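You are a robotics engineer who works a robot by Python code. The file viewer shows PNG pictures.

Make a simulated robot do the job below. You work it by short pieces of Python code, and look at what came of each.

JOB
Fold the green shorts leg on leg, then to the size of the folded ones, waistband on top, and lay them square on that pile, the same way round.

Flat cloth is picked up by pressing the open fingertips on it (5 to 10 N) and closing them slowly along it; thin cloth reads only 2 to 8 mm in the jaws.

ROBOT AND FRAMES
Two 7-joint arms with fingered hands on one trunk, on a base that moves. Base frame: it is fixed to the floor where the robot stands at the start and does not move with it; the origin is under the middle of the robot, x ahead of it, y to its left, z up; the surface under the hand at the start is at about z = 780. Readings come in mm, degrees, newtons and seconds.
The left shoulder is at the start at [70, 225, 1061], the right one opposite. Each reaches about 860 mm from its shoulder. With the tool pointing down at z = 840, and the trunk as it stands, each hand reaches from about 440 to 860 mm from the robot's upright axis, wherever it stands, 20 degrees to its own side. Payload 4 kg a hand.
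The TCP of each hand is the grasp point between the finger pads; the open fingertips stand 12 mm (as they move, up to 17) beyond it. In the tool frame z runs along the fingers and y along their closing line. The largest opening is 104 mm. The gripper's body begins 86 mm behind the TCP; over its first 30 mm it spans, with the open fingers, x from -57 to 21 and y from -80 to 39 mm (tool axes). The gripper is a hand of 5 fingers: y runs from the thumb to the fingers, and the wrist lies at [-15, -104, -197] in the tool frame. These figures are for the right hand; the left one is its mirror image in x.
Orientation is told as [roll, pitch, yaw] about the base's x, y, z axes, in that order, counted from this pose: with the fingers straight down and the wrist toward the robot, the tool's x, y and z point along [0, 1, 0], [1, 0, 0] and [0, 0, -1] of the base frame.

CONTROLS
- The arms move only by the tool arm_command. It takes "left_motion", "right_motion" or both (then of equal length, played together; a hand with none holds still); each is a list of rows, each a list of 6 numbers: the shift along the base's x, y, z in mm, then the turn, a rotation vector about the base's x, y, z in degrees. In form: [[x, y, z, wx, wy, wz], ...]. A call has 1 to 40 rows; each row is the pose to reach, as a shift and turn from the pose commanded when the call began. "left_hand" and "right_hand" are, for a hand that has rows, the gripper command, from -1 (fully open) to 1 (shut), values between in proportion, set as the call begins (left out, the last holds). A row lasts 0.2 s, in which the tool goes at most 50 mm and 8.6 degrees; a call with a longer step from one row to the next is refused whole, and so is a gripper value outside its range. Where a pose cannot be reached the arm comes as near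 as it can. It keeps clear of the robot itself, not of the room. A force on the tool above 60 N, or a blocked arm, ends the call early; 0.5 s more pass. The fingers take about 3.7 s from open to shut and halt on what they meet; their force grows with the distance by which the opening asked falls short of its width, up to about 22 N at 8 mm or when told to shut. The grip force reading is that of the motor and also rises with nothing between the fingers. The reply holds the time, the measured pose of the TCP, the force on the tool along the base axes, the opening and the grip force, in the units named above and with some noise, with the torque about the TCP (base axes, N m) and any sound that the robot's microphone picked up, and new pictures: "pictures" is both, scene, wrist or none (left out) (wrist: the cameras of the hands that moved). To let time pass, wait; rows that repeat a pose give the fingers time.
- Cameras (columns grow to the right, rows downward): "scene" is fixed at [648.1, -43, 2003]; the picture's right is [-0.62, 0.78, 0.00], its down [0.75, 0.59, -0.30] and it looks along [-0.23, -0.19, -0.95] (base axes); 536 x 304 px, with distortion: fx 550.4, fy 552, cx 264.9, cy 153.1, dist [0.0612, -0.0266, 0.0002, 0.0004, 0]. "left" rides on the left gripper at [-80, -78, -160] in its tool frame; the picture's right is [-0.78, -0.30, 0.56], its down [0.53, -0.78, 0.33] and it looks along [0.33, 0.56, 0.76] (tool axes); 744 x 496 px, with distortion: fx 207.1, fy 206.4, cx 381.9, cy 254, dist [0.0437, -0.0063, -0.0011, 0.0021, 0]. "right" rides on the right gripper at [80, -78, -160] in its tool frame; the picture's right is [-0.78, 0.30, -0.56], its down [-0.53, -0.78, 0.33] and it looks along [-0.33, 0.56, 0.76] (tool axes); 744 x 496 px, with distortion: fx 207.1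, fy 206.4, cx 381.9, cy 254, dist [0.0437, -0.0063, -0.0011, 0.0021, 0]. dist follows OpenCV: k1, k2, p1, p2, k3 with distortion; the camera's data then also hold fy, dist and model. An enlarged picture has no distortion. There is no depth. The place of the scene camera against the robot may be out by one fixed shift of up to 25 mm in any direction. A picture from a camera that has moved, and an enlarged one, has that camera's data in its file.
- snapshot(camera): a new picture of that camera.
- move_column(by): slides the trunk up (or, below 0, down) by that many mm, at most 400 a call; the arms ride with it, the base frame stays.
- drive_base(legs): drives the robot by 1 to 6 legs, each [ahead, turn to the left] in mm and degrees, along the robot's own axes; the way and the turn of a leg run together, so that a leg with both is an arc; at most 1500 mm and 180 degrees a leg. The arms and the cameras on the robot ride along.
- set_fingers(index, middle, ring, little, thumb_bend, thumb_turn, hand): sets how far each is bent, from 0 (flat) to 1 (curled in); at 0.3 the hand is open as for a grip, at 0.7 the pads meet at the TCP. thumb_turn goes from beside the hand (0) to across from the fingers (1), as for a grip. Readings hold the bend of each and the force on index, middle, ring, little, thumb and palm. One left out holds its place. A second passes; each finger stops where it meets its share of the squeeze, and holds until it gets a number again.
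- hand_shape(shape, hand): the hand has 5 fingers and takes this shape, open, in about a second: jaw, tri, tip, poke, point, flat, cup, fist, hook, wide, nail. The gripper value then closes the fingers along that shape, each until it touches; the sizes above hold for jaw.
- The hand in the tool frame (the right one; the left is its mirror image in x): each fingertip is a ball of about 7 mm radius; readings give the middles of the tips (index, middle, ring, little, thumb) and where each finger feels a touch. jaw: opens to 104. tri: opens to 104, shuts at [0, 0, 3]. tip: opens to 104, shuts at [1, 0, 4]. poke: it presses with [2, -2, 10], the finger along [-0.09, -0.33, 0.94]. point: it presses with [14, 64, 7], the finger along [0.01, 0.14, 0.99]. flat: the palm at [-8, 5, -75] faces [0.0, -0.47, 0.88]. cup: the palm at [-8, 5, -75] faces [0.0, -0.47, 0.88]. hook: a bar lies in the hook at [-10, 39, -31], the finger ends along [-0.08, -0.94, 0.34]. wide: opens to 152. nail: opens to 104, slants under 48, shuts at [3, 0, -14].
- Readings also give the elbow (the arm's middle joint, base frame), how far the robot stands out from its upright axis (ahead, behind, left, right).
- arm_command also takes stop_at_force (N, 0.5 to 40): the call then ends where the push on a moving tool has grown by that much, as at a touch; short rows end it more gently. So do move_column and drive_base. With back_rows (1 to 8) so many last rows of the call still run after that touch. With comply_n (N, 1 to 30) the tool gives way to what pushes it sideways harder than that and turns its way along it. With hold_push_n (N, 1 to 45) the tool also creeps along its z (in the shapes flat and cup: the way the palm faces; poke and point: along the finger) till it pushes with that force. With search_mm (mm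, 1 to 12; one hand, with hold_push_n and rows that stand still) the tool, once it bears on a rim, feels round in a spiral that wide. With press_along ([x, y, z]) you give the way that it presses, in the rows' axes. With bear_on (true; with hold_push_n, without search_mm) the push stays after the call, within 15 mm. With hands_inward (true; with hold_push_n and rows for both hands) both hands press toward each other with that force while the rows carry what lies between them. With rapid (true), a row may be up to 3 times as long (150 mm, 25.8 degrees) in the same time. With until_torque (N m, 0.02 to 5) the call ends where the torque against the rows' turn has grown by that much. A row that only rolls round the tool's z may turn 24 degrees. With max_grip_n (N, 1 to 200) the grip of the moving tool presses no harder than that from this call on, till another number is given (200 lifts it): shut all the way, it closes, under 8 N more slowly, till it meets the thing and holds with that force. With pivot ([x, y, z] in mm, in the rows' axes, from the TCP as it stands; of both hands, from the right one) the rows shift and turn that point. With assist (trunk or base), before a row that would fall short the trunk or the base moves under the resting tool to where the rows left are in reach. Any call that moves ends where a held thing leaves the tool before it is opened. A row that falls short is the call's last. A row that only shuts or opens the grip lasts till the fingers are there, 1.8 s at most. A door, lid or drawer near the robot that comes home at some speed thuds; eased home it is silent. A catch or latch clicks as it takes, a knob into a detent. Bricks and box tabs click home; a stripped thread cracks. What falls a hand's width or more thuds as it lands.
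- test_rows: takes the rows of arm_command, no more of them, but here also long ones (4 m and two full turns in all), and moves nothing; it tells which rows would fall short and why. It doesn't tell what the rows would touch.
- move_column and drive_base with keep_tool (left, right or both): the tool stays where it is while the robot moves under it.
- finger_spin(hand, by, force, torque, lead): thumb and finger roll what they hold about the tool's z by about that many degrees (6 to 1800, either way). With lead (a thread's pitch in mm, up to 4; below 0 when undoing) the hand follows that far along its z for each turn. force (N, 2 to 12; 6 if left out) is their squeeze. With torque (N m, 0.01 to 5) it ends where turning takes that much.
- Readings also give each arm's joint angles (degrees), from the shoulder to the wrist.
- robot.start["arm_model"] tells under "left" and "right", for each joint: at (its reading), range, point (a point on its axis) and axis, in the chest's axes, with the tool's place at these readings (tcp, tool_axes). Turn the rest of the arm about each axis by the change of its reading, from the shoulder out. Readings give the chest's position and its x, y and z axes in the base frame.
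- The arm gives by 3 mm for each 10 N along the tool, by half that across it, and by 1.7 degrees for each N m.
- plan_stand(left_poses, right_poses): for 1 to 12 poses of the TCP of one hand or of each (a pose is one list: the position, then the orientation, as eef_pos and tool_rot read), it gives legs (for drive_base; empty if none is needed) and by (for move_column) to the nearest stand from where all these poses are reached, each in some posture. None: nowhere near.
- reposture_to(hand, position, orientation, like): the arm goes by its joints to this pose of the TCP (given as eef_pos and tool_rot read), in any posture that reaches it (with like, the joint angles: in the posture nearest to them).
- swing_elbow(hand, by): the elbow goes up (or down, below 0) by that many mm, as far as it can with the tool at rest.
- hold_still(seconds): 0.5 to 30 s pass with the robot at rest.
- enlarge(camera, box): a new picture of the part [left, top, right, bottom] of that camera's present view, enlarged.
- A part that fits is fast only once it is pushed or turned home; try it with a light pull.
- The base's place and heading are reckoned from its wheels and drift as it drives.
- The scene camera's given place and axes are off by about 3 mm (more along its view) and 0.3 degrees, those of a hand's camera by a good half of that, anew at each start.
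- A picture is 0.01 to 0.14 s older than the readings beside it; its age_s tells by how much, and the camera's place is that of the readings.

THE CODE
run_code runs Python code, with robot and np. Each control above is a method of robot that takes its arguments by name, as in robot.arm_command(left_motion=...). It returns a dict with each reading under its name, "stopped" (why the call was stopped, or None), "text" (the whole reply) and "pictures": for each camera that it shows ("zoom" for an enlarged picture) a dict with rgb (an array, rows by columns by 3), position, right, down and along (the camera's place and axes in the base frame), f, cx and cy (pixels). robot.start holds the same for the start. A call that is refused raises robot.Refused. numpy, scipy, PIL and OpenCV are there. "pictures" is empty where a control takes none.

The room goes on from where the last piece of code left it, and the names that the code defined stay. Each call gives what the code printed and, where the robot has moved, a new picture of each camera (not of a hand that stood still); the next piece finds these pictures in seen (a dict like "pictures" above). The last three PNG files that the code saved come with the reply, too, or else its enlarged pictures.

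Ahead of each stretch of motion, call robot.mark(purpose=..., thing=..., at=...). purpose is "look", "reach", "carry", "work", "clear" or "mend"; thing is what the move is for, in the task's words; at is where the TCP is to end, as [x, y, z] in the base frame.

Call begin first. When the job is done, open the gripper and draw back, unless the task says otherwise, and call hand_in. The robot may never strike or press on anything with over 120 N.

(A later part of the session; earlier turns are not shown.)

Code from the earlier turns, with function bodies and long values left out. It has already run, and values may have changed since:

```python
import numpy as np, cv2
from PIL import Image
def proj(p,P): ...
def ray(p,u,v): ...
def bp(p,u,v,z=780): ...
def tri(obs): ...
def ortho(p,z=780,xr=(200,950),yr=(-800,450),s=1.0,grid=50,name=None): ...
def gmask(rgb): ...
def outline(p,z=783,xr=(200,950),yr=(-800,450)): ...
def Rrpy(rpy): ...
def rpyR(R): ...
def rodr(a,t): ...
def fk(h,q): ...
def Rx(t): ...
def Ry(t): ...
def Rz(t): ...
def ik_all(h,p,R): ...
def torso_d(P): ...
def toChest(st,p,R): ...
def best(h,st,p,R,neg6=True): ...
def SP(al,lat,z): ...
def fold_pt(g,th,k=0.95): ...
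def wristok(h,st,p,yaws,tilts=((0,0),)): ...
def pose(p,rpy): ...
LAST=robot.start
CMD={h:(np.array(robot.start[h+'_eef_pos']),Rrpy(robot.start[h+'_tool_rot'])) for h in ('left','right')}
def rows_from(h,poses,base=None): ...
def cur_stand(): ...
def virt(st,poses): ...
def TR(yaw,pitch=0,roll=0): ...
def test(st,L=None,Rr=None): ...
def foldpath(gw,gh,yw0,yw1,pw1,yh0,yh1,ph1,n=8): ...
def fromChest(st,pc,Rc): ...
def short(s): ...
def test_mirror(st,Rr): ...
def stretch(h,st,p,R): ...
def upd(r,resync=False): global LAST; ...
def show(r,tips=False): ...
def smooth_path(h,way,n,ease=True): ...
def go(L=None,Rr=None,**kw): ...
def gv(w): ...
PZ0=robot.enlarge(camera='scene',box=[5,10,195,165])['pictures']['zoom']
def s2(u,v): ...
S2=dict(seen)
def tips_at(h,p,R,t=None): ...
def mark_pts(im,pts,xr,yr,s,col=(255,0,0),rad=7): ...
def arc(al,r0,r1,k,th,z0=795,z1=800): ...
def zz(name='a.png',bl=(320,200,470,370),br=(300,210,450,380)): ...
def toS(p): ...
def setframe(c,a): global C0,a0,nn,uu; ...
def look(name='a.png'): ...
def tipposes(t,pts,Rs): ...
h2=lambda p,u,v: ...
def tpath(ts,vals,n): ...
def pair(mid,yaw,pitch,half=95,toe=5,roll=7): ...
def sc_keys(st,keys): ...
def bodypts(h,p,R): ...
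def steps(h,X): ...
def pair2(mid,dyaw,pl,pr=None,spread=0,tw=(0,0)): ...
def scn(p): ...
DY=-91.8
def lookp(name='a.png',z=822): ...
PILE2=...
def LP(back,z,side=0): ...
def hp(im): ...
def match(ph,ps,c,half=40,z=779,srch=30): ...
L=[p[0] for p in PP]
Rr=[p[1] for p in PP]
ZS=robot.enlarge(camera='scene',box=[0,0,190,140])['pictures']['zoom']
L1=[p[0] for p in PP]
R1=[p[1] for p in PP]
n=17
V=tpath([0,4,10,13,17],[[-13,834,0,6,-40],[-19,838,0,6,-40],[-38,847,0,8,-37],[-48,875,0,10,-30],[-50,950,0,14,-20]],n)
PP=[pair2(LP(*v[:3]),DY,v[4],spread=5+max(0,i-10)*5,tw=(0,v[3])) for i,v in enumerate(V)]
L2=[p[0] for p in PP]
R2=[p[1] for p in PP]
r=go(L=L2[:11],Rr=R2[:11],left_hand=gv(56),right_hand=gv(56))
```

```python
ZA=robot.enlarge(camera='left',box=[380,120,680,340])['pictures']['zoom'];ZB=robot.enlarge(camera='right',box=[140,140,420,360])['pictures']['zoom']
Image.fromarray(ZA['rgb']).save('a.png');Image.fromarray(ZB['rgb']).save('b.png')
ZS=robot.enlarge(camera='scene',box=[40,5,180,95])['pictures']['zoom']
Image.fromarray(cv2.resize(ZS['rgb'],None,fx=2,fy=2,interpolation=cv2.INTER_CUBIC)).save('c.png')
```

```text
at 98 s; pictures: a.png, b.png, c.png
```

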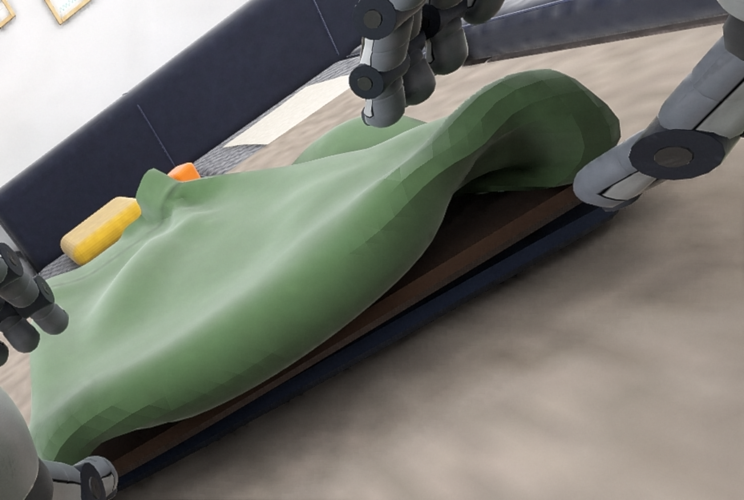

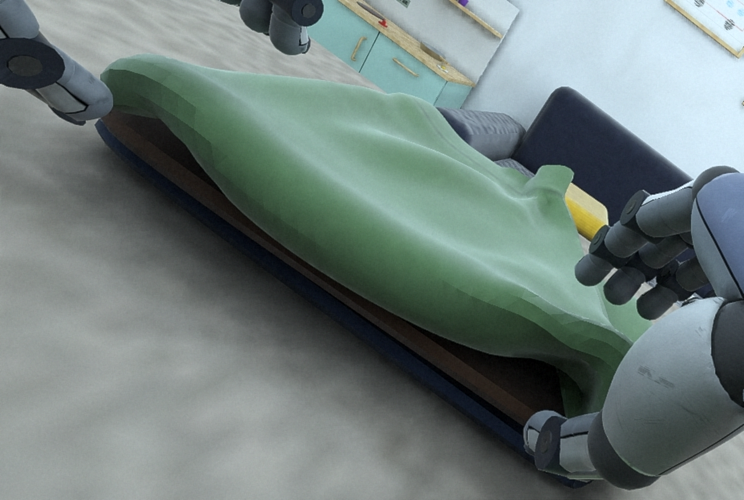

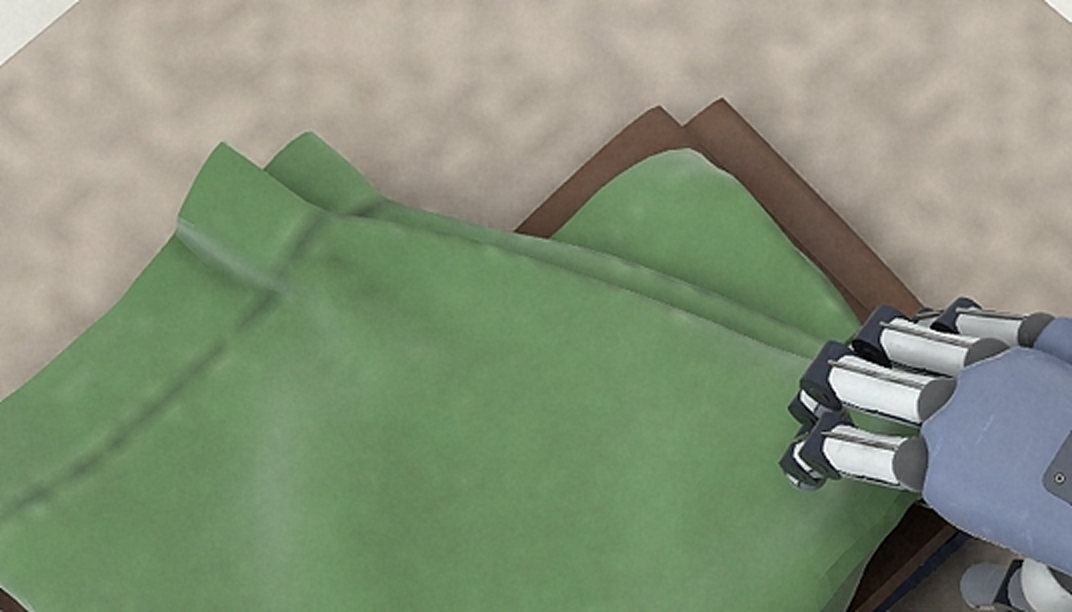

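```python
upd(LAST,True)
tl=np.array(LAST['left_fingertips'])[1];tr=np.array(LAST['right_fingertips'])[1]
print(CMD['left'][0]+CMD['left'][1]@tl,CMD['right'][0]+CMD['right'][1]@tr)
Rl=TR(-98,-20,-5);Rq=TR(-84,-20,5)
pl_=np.array([586,-590,846.]);pr_=np.array([378,-586,846.])
L=smooth_path('left',[(pl_-Rl@tl,Rl)],5);Rr=smooth_path('right',[(pr_-Rq@tr,Rq)],5)
print(short(test(None,L+[(L[-1][0]-[0,0,25],Rl)],Rr+[(Rr[-1][0]-[0,0,25],Rq)])));print(tips_at('left',*L[-1]).round(0).tolist(),tips_at('right',*Rr[-1]).round(0).tolist())
robot.mark(purpose='work',thing='folded green shorts, pat the fold flat',at=[float(v) for v in Rr[-1][0]-[0,0,18]])
r=go(L=L,Rr=Rr)
r=go(L=[CMD['left']]*9,Rr=[CMD['right']]*9,hold_push_n=4,press_along=[0,0,-1]);show(r)
for h in ('left','right'): print(tips_at(h,np.array(LAST[h+'_eef_pos']),Rrpy(LAST[h+'_tool_rot'])).round(0).tolist())
zs=lookp()
```

```text
[ 587.06888276 -587.38374522  876.26156225] [ 392.46569057 -578.41336627  870.02476182]
every row is in reach
[[569.0, -588.0, 847.0], [586.0, -590.0, 846.0], [603.0, -592.0, 849.0], [619.0, -592.0, 859.0], [585.0, -522.0, 824.0]] [[394.0, -584.0, 847.0], [378.0, -586.0, 846.0], [361.0, -586.0, 848.0], [345.0, -587.0, 859.0], [382.0, -517.0, 823.0]]
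t 101.9 stopped None base [69.6, -170.3, -59.0] chest [67.9, -166.7, 1131.4]
left [579.3, -554.7, 832.3] [-5.0, -20.2, -98.2] F [0.0, -2.2, 1.0] w 56.2 gf 0.0 ff [0.1, 0.0, 0.0, 0.1, 0.0, 0.0] q [62.2, 63.0, -79.6, 93.9, 104.8, -22.2, -27.7]
right [384.4, -548.9, 823.4] [5.0, -20.2, -84.0] F [1.8, 1.0, 2.9] w 56.4 gf 0.1 ff [0.0, 0.0, 0.0, 0.0, 0.0, 0.1] q [44.0, -3.7, -77.3, 96.4, -16.9, -113.3, 90.8]
[[568.0, -588.0, 841.0], [584.0, -590.0, 840.0], [601.0, -592.0, 842.0], [618.0, -592.0, 852.0], [584.0, -522.0, 817.0]]
[[394.0, -583.0, 832.0], [377.0, -585.0, 831.0], [360.0, -585.0, 833.0], [344.0, -586.0, 844.0], [381.0, -516.0, 808.0]]
at 102 s; pictures: scene, right, left, a.png
```

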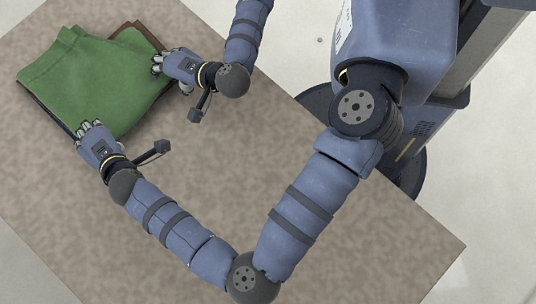

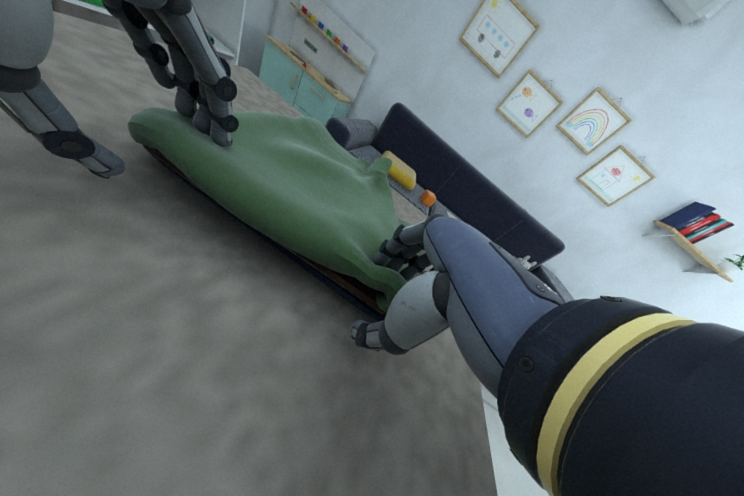

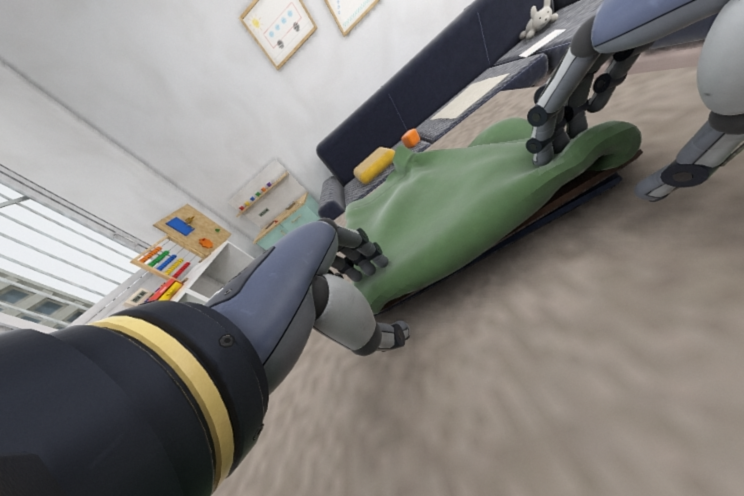

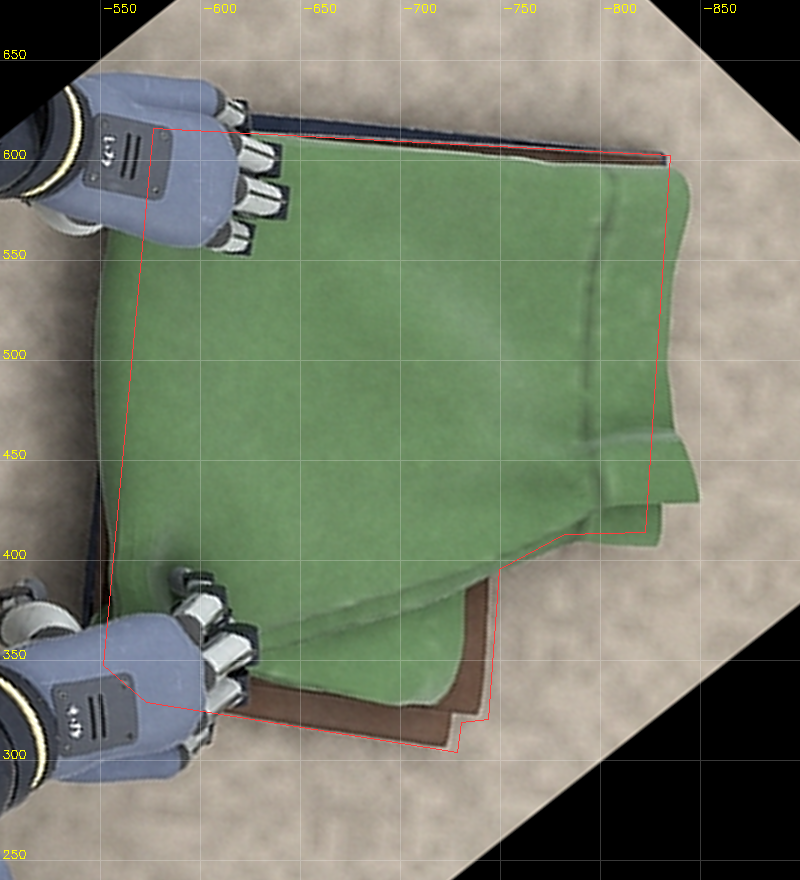

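```python
upd(LAST,True)
pL,Rl=CMD['left'];pR,Rq=CMD['right']
L=smooth_path('left',[(pL+[0,5,45],Rl),(np.array([625,-500,950.]),TR(-85,-20))],12)
Rr=smooth_path('right',[(pR+[-3,0,45],TR(-78,-20,4)),(np.array([295,-700,885.]),TR(-22,-30))],12)
print(steps('left',L),steps('right',Rr),short(test(None,L,Rr)))
robot.mark(purpose='reach',thing='folded green shorts, outer hem corner',at=[295,-700,885])
r=go(L=L,Rr=Rr);show(r)
zs=lookp()
```

```text
(np.float64(15.2), np.float64(2.4)) (np.float64(26.2), np.float64(6.7)) every row is in reach
t 105.2 stopped None base [69.6, -170.3, -59.0] chest [68.0, -167.3, 1131.3]
left [625.9, -500.2, 949.6] [-0.2, -19.6, -85.0] F [-0.9, -1.7, 0.5] w 56.2 gf 0.0 ff [0.0, 0.0, 0.1, 0.0, 0.0, 0.1] q [74.9, 77.8, -78.5, 110.2, 76.1, -32.0, 12.1]
right [295.6, -700.5, 883.6] [0.2, -29.9, -21.9] F [-0.7, 2.1, -0.2] w 56.3 gf 0.0 ff [0.1, 0.0, 0.0, 0.1, 0.0, 0.0] q [59.3, 50.0, -76.1, 113.0, 23.4, -31.2, 50.2]
at 105 s; pictures: scene, right, left, a.png
```

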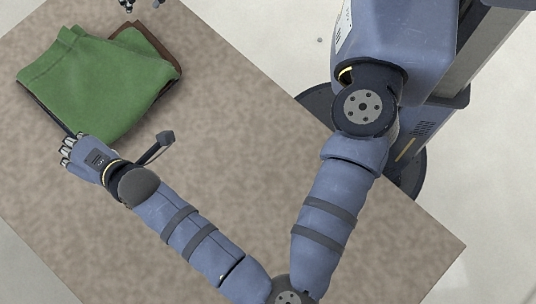

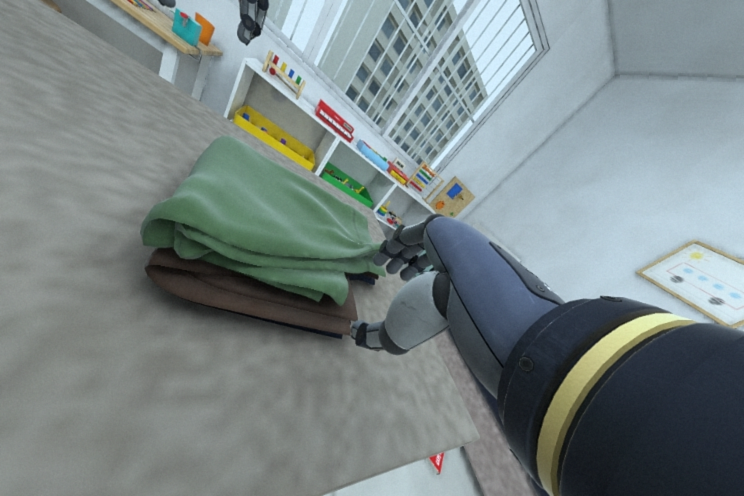

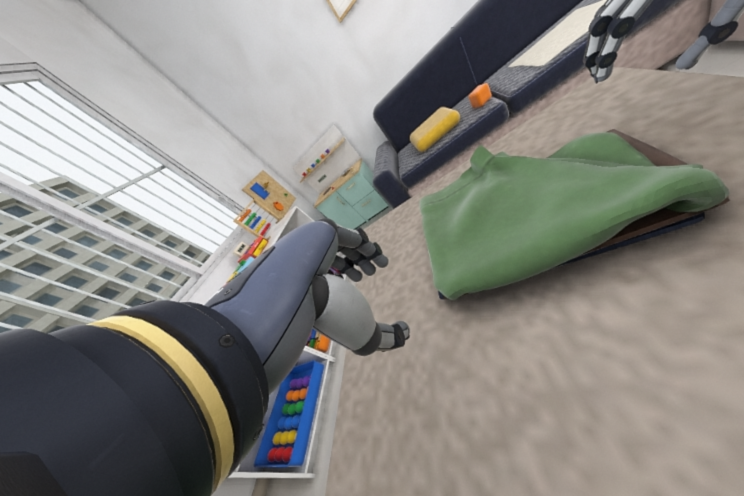

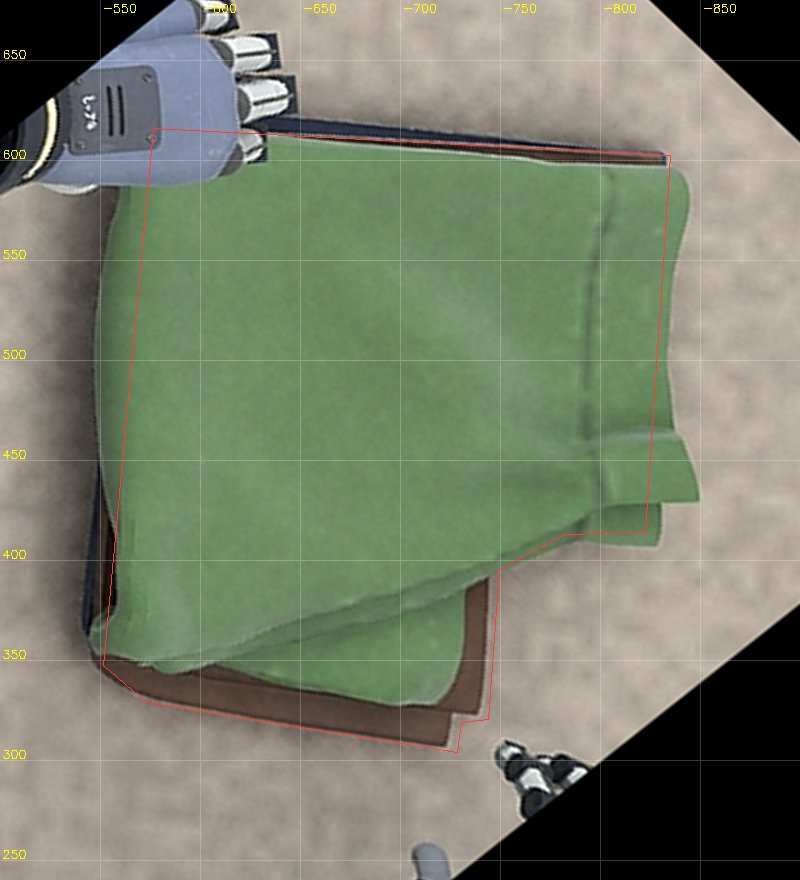

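```python
ZB=robot.enlarge(camera='right',box=[125,170,400,350])['pictures']['zoom'];Image.fromarray(cv2.resize(ZB['rgb'],None,fx=1.6,fy=1.6,interpolation=cv2.INTER_CUBIC)).save('a.png')
ZB2=robot.enlarge(camera='right',box=[265,235,395,325])['pictures']['zoom'];Image.fromarray(ZB2['rgb']).save('b.png')
ZA=robot.enlarge(camera='left',box=[400,100,744,320])['pictures']['zoom'];Image.fromarray(cv2.resize(ZA['rgb'],None,fx=1.6,fy=1.6,interpolation=cv2.INTER_CUBIC)).save('c.png')
```

```text
at 105 s; pictures: a.png, b.png, c.png
```

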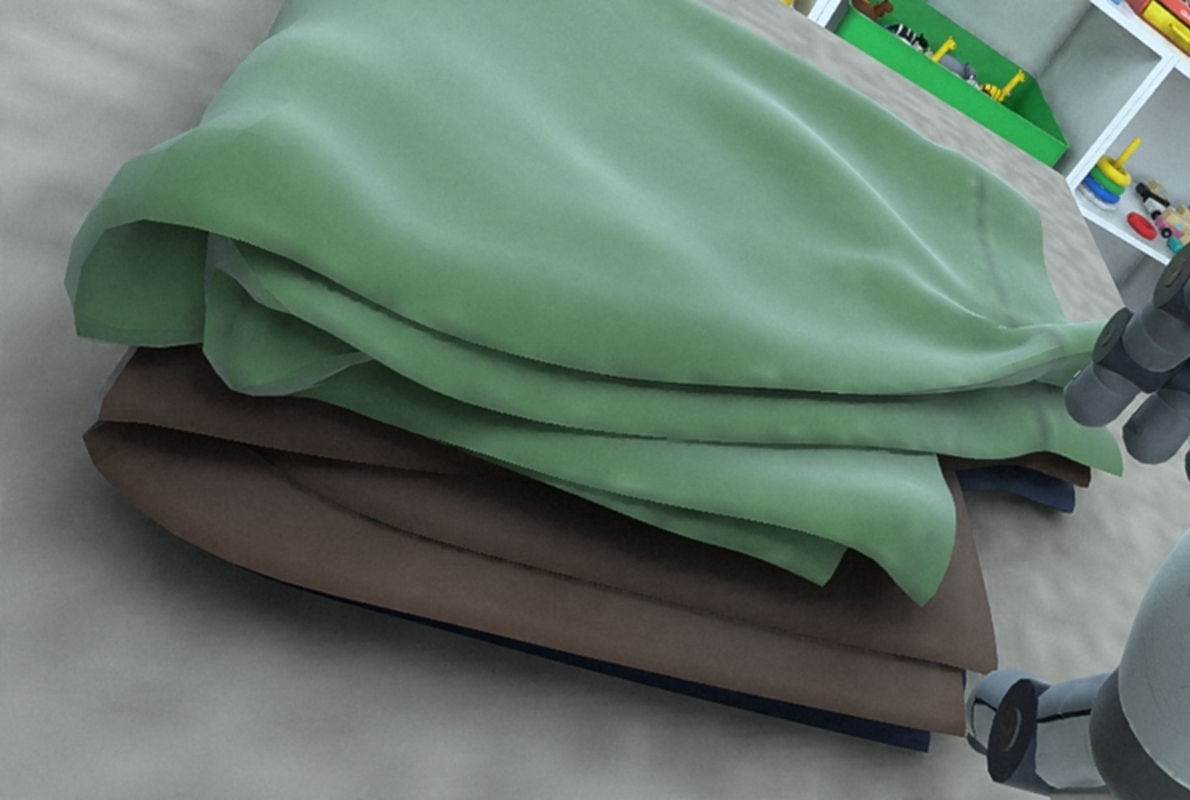

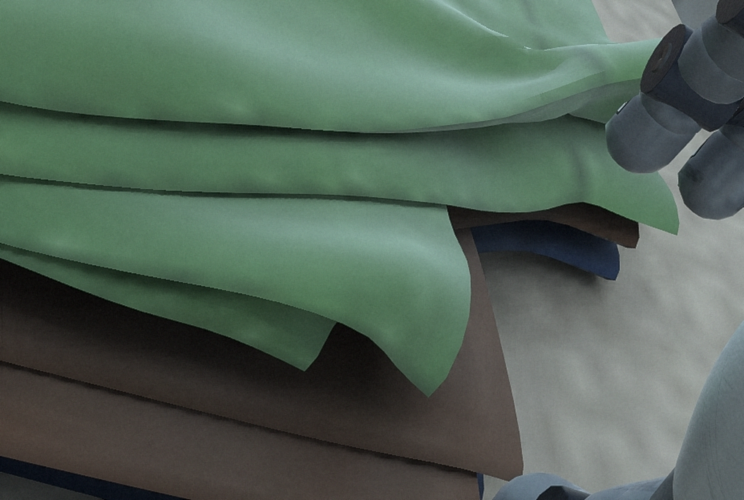

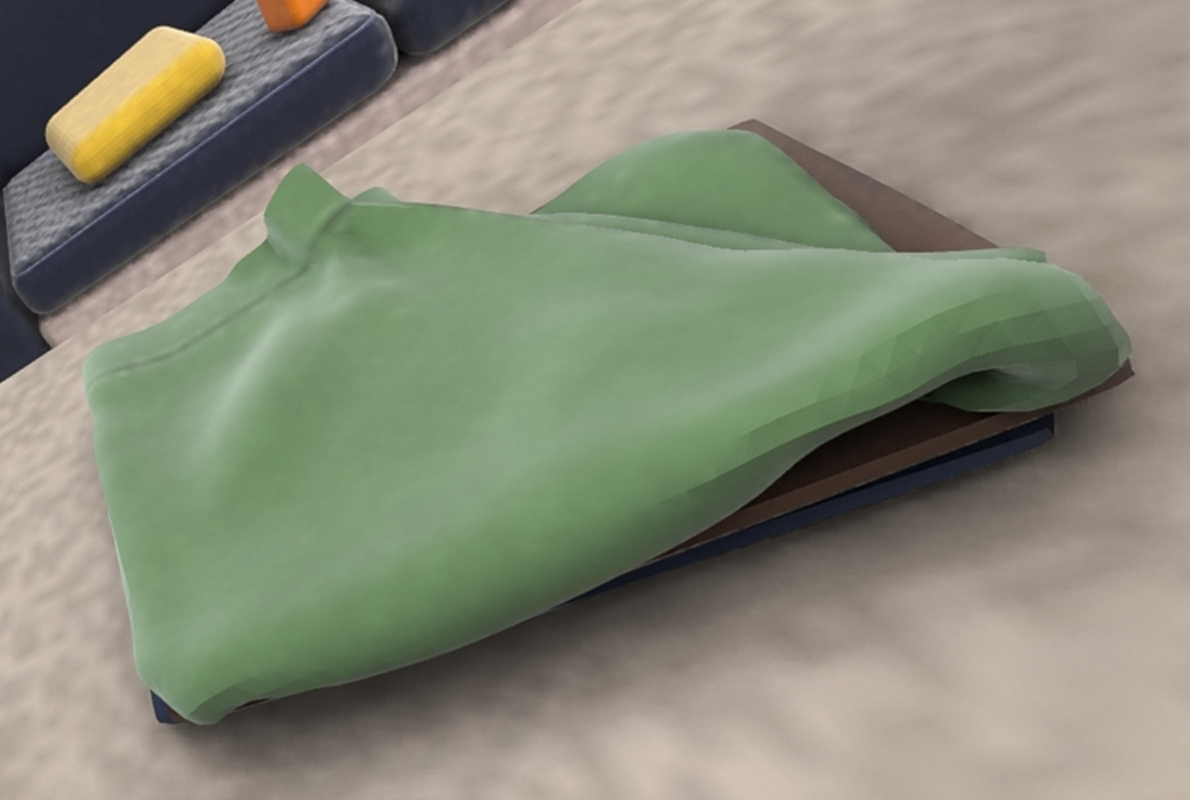

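```python
ZS=robot.enlarge(camera='scene',box=[40,5,190,105])['pictures']['zoom'];Image.fromarray(cv2.resize(ZS['rgb'],None,fx=2,fy=2,interpolation=cv2.INTER_CUBIC)).save('a.png')
k=lambda p,u,v:(p,(u-.3)/1.6,(v-.3)/1.6)
print('brown fold near',tri([k(ZA,1133,372),k(ZB,84,435)]))
print('brown hem1',tri([k(ZA,754,120),k(ZB,997,669)]))
print('green lower waist corner',tri([k(ZA,378,188),k(ZB,1122,475)]))
print('green fold near end, low',tri([k(ZA,1130,350),k(ZB,70,290)]))
print('green fold near end, top',tri([k(ZA,1055,266),k(ZB,143,220)]))
print('green upper waist corner',tri([k(ZA,302,164),k(ZB,1125,325)]))
```

```text
brown fold near (array([ 347.5, -552.3,  801.6]), array([3.2, 3.2]))
brown hem1 (array([ 314.3, -732.6,  807.1]), array([6., 6.]))
green lower waist corner (array([ 417.1, -832.3,  813.5]), array([1.5, 1.5]))
green fold near end, low (array([ 358.4, -543.9,  823.8]), array([3.1, 3.1]))
green fold near end, top (array([ 360.8, -553.8,  844.9]), array([8.2, 8.2]))
green upper waist corner (array([ 450.6, -808. ,  862.1]), array([3.6, 3.6]))
at 105 s; pictures: a.png
```

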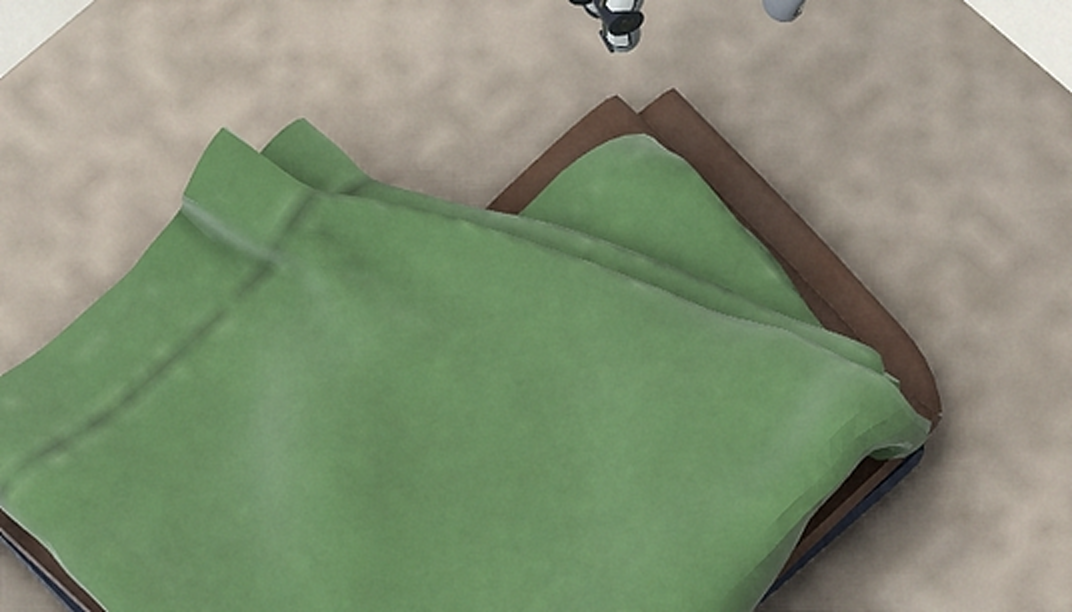

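```python
zs=scn(ZS)
print('upper corner',tri([h2(zs,223,128),k(ZA,302,164)]),'kink top',tri([h2(zs,183,200),k(ZA,266,215)]),'lower corner',tri([h2(zs,303,119),k(ZA,378,188),k(ZB,1122,475)]))
upd(LAST,True)
tr=np.array(LAST['right_fingertips'])[1];p0=CMD['right'][0]+CMD['right'][1]@tr;print(p0)
n=12
V=tpath([0,6,9,12],[np.r_[p0,-21.9,-29.9,0],[452,-808,890,-10,-18,4],[461,-810,860,-8,-16,5],[442,-809,834,-8,-16,5]],n)
Rr=tipposes(tr,V[:,:3],[TR(*v[3:]) for v in V])
print(steps('right',Rr),short(test(None,Rr=Rr+[(Rr[-1][0]-[0,0,16],Rr[-1][1])])))
print([tips_at('right',*x)[4].round(0).tolist() for x in Rr]);print(tips_at('right',*Rr[-1]).round(0).tolist())
```

```text
upper corner (array([ 442.4, -824.4,  858.2]), array([5.3, 5.3])) kink top (array([ 470.2, -821.8,  846.8]), array([3.8, 3.8])) lower corner (array([ 412.6, -829.2,  816.4]), array([6.4, 5.5, 2.4]))
[ 322.02926455 -723.39527112  897.72057135]
(np.float64(33.7), np.float64(3.8)) every row is in reach
[[282.0, -701.0, 864.0], [304.0, -720.0, 866.0], [330.0, -741.0, 868.0], [355.0, -761.0, 869.0], [375.0, -777.0, 870.0], [386.0, -785.0, 870.0], [390.0, -787.0, 864.0], [392.0, -789.0, 853.0], [393.0, -789.0, 842.0], [389.0, -789.0, 832.0], [381.0, -789.0, 822.0], [374.0, -788.0, 816.0]]
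[[444.0, -792.0, 835.0], [442.0, -809.0, 834.0], [438.0, -825.0, 836.0], [435.0, -842.0, 847.0], [374.0, -788.0, 816.0]]
at 105 s; pictures: scene
```

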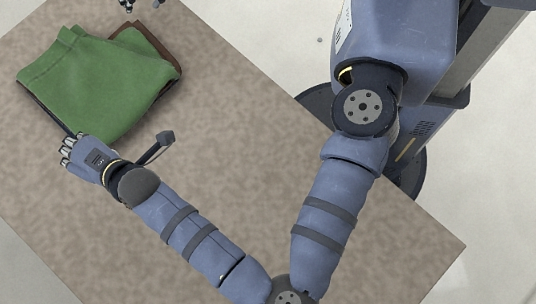

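```python
V=tpath([0,6,9,12],[np.r_[p0,-21.9,-29.9,0],[454,-805,890,-10,-18,4],[462,-807,860,-8,-16,5],[447,-806,833,-8,-16,5]],n)
Rr=tipposes(tr,V[:,:3],[TR(*v[3:]) for v in V])
robot.mark(purpose='mend',thing='folded green shorts, press the waistband corner flat',at=[float(v) for v in Rr[-1][0]-[0,0,10]])
r=go(Rr=Rr)
r=go(Rr=[CMD['right']]*9,hold_push_n=6,press_along=[0,0,-1]);show(r)
print(tips_at('right',np.array(LAST['right_eef_pos']),Rrpy(LAST['right_tool_rot'])).round(0).tolist())
ZA=robot.enlarge(camera='left',box=[420,100,620,240])['pictures']['zoom'];ZB=robot.enlarge(camera='right',box=[280,180,480,360])['pictures']['zoom']
Image.fromarray(np.hstack([ZA['rgb'],ZB['rgb']])).save('a.png')
```

```text
t 110.3 stopped None base [69.6, -170.3, -59.0] chest [68.0, -166.7, 1131.0]
left [625.4, -499.2, 949.8] [-0.2, -19.7, -85.0] F [-0.6, -2.6, 0.3] w 56.2 gf 0.0 ff [0.0, 0.0, 0.1, 0.0, 0.0, 0.0] q [74.9, 77.9, -78.4, 110.4, 76.0, -32.0, 12.2]
right [414.8, -789.9, 832.4] [4.9, -15.9, -8.3] F [1.8, 0.5, 5.7] w 57.6 gf 0.0 ff [0.0, 0.0, 0.0, 0.0, 5.6, 0.0] q [74.0, 19.0, -84.8, 52.7, 110.3, -34.1, -35.4]
[[450.0, -789.0, 838.0], [449.0, -806.0, 837.0], [445.0, -822.0, 839.0], [442.0, -838.0, 850.0], [379.0, -784.0, 820.0]]
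at 110 s; pictures: scene, right, a.png
```

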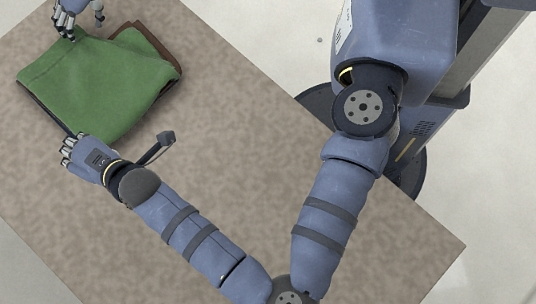

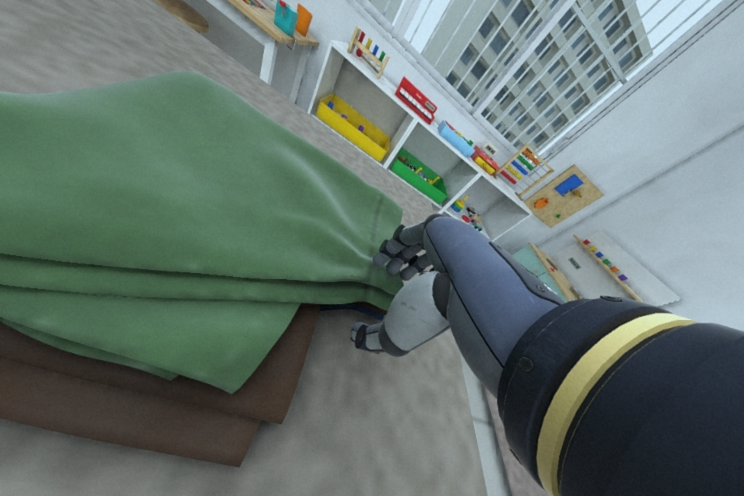

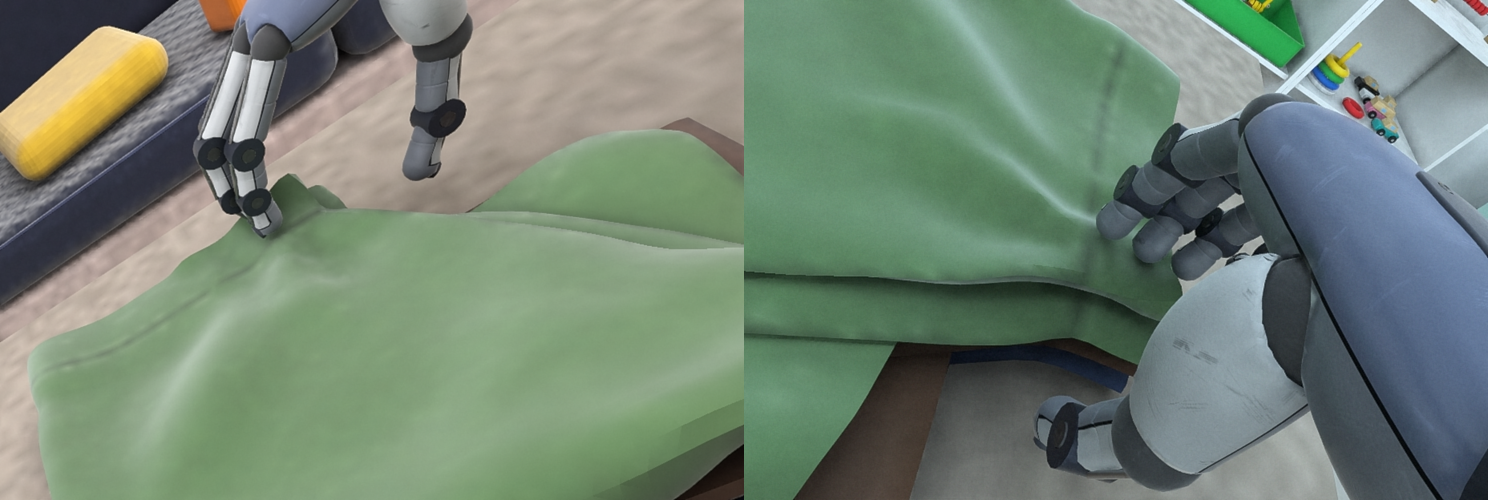

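```python
upd(LAST,True)
p0=CMD['right'][0]+CMD['right'][1]@tr
V=tpath([0,2,4],[np.r_[p0,-8.3,-15.9,4.9],np.r_[p0+[-1,0,1],-8.3,-8,5],np.r_[p0+[-3,0,-5],-8.3,-1,5]],4)
Rr=tipposes(tr,V[:,:3],[TR(*v[3:]) for v in V]);print(short(test(None,Rr=Rr+[(Rr[-1][0]-[0,0,10],Rr[-1][1])])))
r=go(Rr=Rr)
r=go(Rr=[CMD['right']]*9,hold_push_n=6,press_along=[0,0,-1]);show(r)
print(tips_at('right',np.array(LAST['right_eef_pos']),Rrpy(LAST['right_tool_rot'])).round(0).tolist())
ZA=robot.enlarge(camera='left',box=[420,100,620,240])['pictures']['zoom'];ZB=robot.enlarge(camera='right',box=[280,180,480,360])['pictures']['zoom']
Image.fromarray(np.hstack([ZA['rgb'],ZB['rgb']])).save('a.png')
```

```text
every row is in reach
t 113.4 stopped None base [69.6, -170.3, -59.0] chest [67.7, -166.5, 1131.0]
left [625.2, -499.2, 950.0] [-0.2, -19.7, -85.1] F [-0.9, -2.0, 1.2] w 56.2 gf 0.0 ff [0.0, 0.0, 0.0, 0.0, 0.0, 0.0] q [74.9, 77.9, -78.4, 110.4, 76.0, -32.0, 12.2]
right [411.1, -790.5, 828.1] [4.9, -1.6, -8.2] F [-0.7, 0.6, 5.9] w 56.1 gf 0.1 ff [0.0, 0.0, 0.0, 0.0, 0.0, 0.0] q [79.4, 10.3, -89.8, 39.8, 107.6, -47.7, -30.0]
[[447.0, -790.0, 825.0], [445.0, -806.0, 824.0], [441.0, -823.0, 826.0], [442.0, -839.0, 837.0], [376.0, -785.0, 824.0]]
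at 113 s; pictures: scene, right, a.png
```

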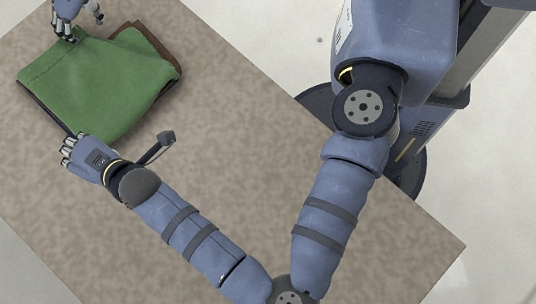

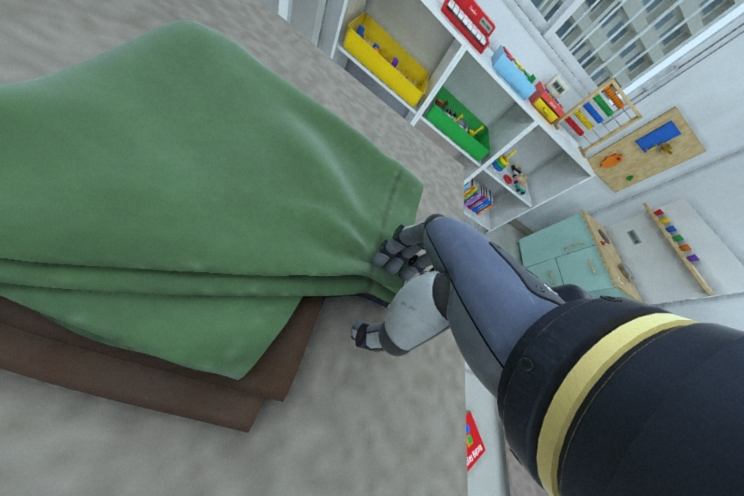

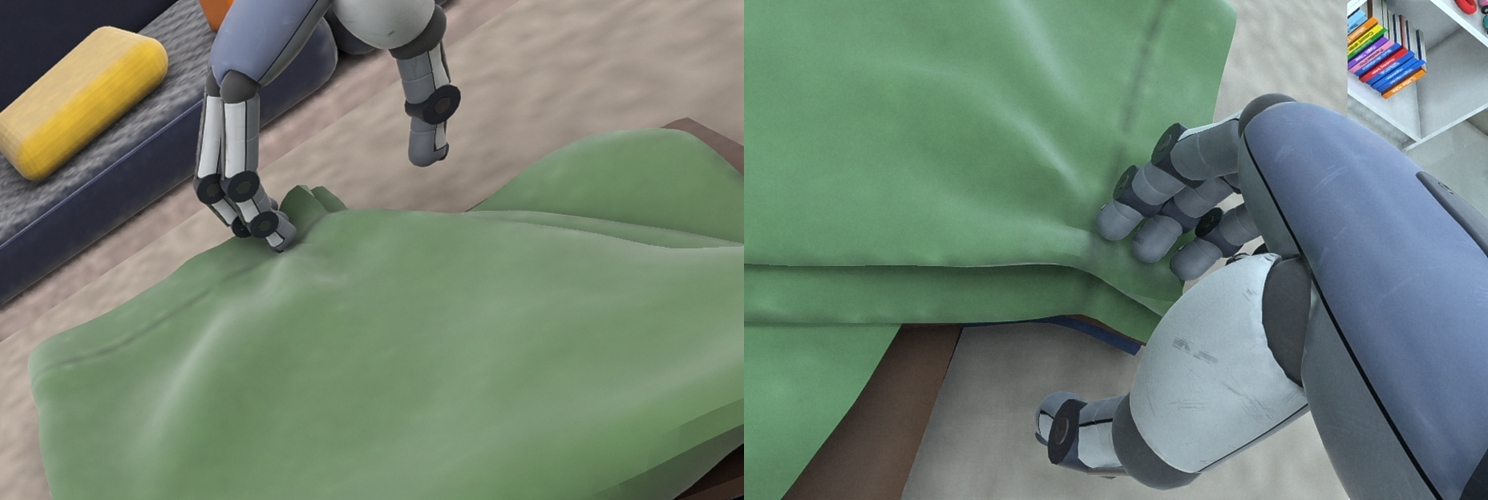

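```python
upd(LAST,True)
pR,Rq=CMD['right']
Rr=smooth_path('right',[(pR+[-2,0,40],Rq),(pR+[-50,15,90],TR(-12,-15,3))],6)
robot.mark(purpose='clear',thing='folded green shorts',at=[float(v) for v in Rr[-1][0]])
r=go(Rr=Rr);show(r)
ZA=robot.enlarge(camera='left',box=[400,100,744,320])['pictures']['zoom'];ZB=robot.enlarge(camera='right',box=[200,200,480,440])['pictures']['zoom']
Image.fromarray(np.hstack([ZA['rgb'],ZB['rgb']])).save('b.png')
zs=lookp()
```

```text
t 115.1 stopped None base [69.6, -170.3, -59.0] chest [68.0, -167.3, 1129.9]
left [625.4, -499.8, 949.8] [-0.2, -19.6, -85.0] F [0.3, -2.3, 0.9] w 56.2 gf 0.0 ff [0.0, 0.0, 0.0, 0.0, 0.0, 0.1] q [75.1, 77.9, -78.4, 110.4, 76.2, -32.2, 12.1]
right [360.3, -774.9, 913.2] [3.0, -14.3, -11.7] F [-0.4, 2.3, -0.5] w 55.9 gf 0.1 ff [0.0, 0.0, 0.1, 0.0, 0.0, 0.1] q [86.4, 33.2, -93.5, 77.7, 96.9, -33.0, -7.3]
at 115 s; pictures: scene, right, b.png, a.png
```

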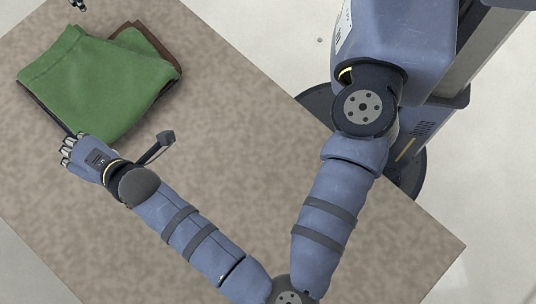

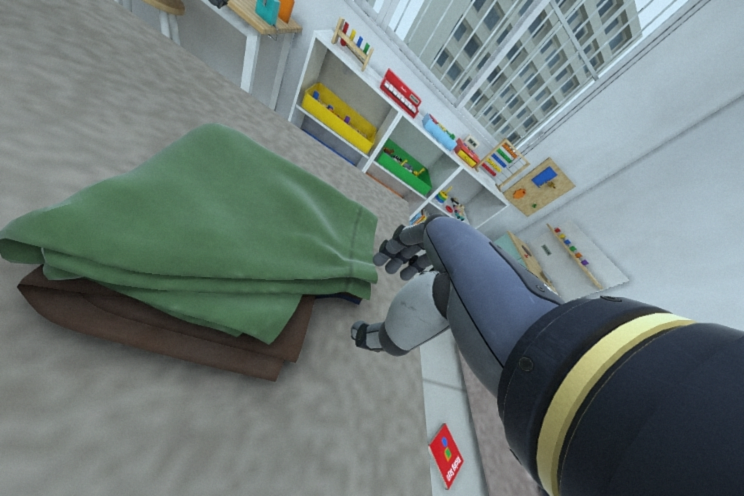

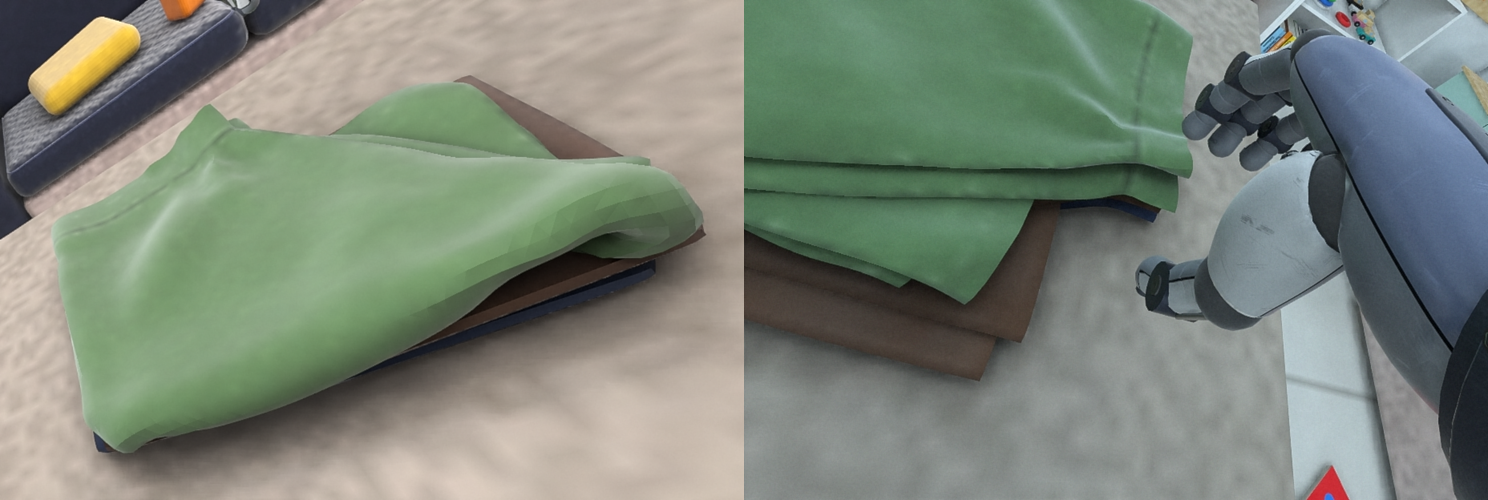

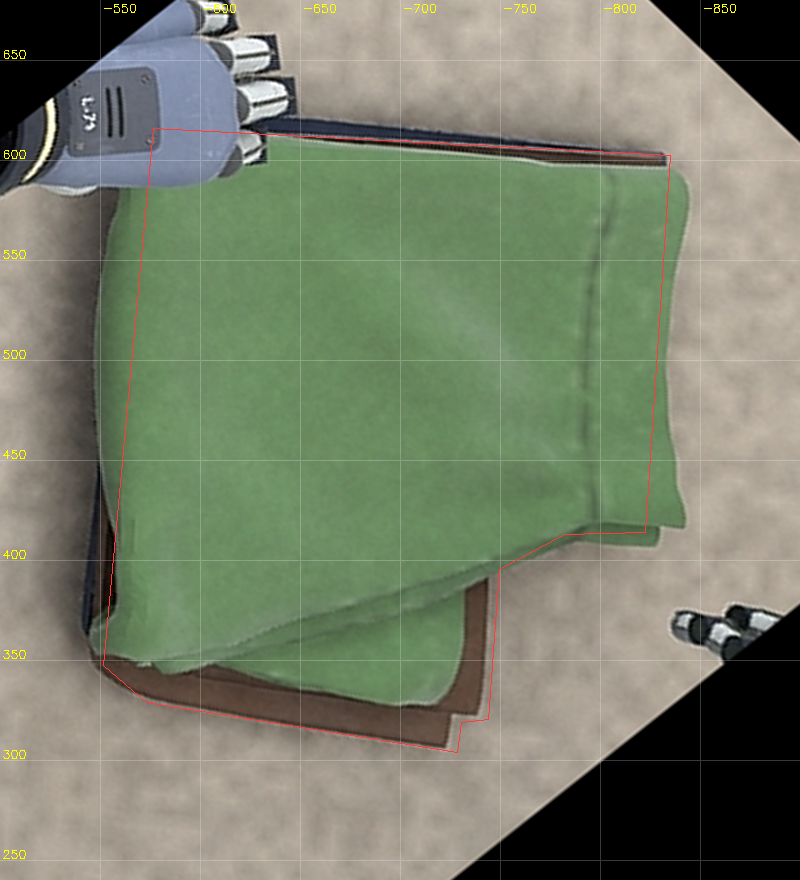

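```python
upd(LAST,True)
L=smooth_path('left',[(np.array([640,-390,1000.]),TR(-65,-15))],9)
Rr=smooth_path('right',[(np.array([215,-680,1000.]),TR(-30,-15))],9)
print(steps('left',L),steps('right',Rr),short(test(None,L,Rr)))
robot.mark(purpose='clear',thing='folded green shorts',at=[215,-680,1000])
r=go(L=L,Rr=Rr,left_hand=-1,right_hand=-1);show(r)
zs=lookp()
xr,yr=(240,680),(-900,-500)
g=ortho(scn(zs),z=828,xr=xr,yr=yr,s=1,grid=0);mg=(gmask(g)>16).astype(np.uint8)
b0=ortho(scn(PZ0),z=812,xr=xr,yr=yr,s=1,grid=0).astype(int);mb=np.zeros(mg.shape,np.uint8)
cv2.fillPoly(mb,[np.array([[yr[1]-y,xr[1]-x] for x,y in PILE2],np.int32)],1)
for nm,mk in (('green',mg),('brown',mb)):
    cs,_=cv2.findContours(mk,cv2.RETR_EXTERNAL,cv2.CHAIN_APPROX_NONE);c=max(cs,key=cv2.contourArea);M=cv2.moments(c)
    print(nm,'area',M['m00'],'centre',round(xr[1]-M['m01']/M['m00']),round(yr[1]-M['m10']/M['m00']),'rect',np.round(cv2.minAreaRect(c)[1]),round(cv2.minAreaRect(c)[2],1))
print('overlap',(mg&mb).sum()/mg.sum())
Image.fromarray(np.hstack([S2['scene']['rgb'][:200,:260],robot.snapshot(camera='scene')['pictures']['scene']['rgb'][:200,:260]])).resize((1300,500),Image.BICUBIC).save('b.png')
```

```text
(np.float64(17.2), np.float64(2.9)) (np.float64(27.4), np.float64(2.7)) every row is in reach
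t 117.4 stopped None base [69.6, -170.3, -59.0] chest [67.9, -167.2, 1129.5]
left [639.9, -390.5, 1000.0] [0.5, -15.1, -65.3] F [-1.6, -1.1, 1.2] w 104.0 gf 0.1 ff [0.0, 0.0, 0.0, 0.0, 0.1, 0.1] q [78.5, 94.9, -72.1, 126.9, 66.6, -49.2, 35.9]
right [215.0, -679.6, 1000.5] [0.0, -15.1, -30.2] F [-0.5, 2.0, -0.3] w 97.0 gf 0.1 ff [0.1, 0.1, 0.0, 0.0, 0.1, 0.0] q [100.3, 59.7, -94.8, 127.0, 58.3, -51.7, 51.7]
green area 67458.5 centre 484 -682 rect [300. 278.] 5.3
brown area 70012.5 centre 473 -686 rect [264. 308.] 5.3
overlap 0.9409791691185124
at 118 s; pictures: scene, right, left, a.png, b.png
```

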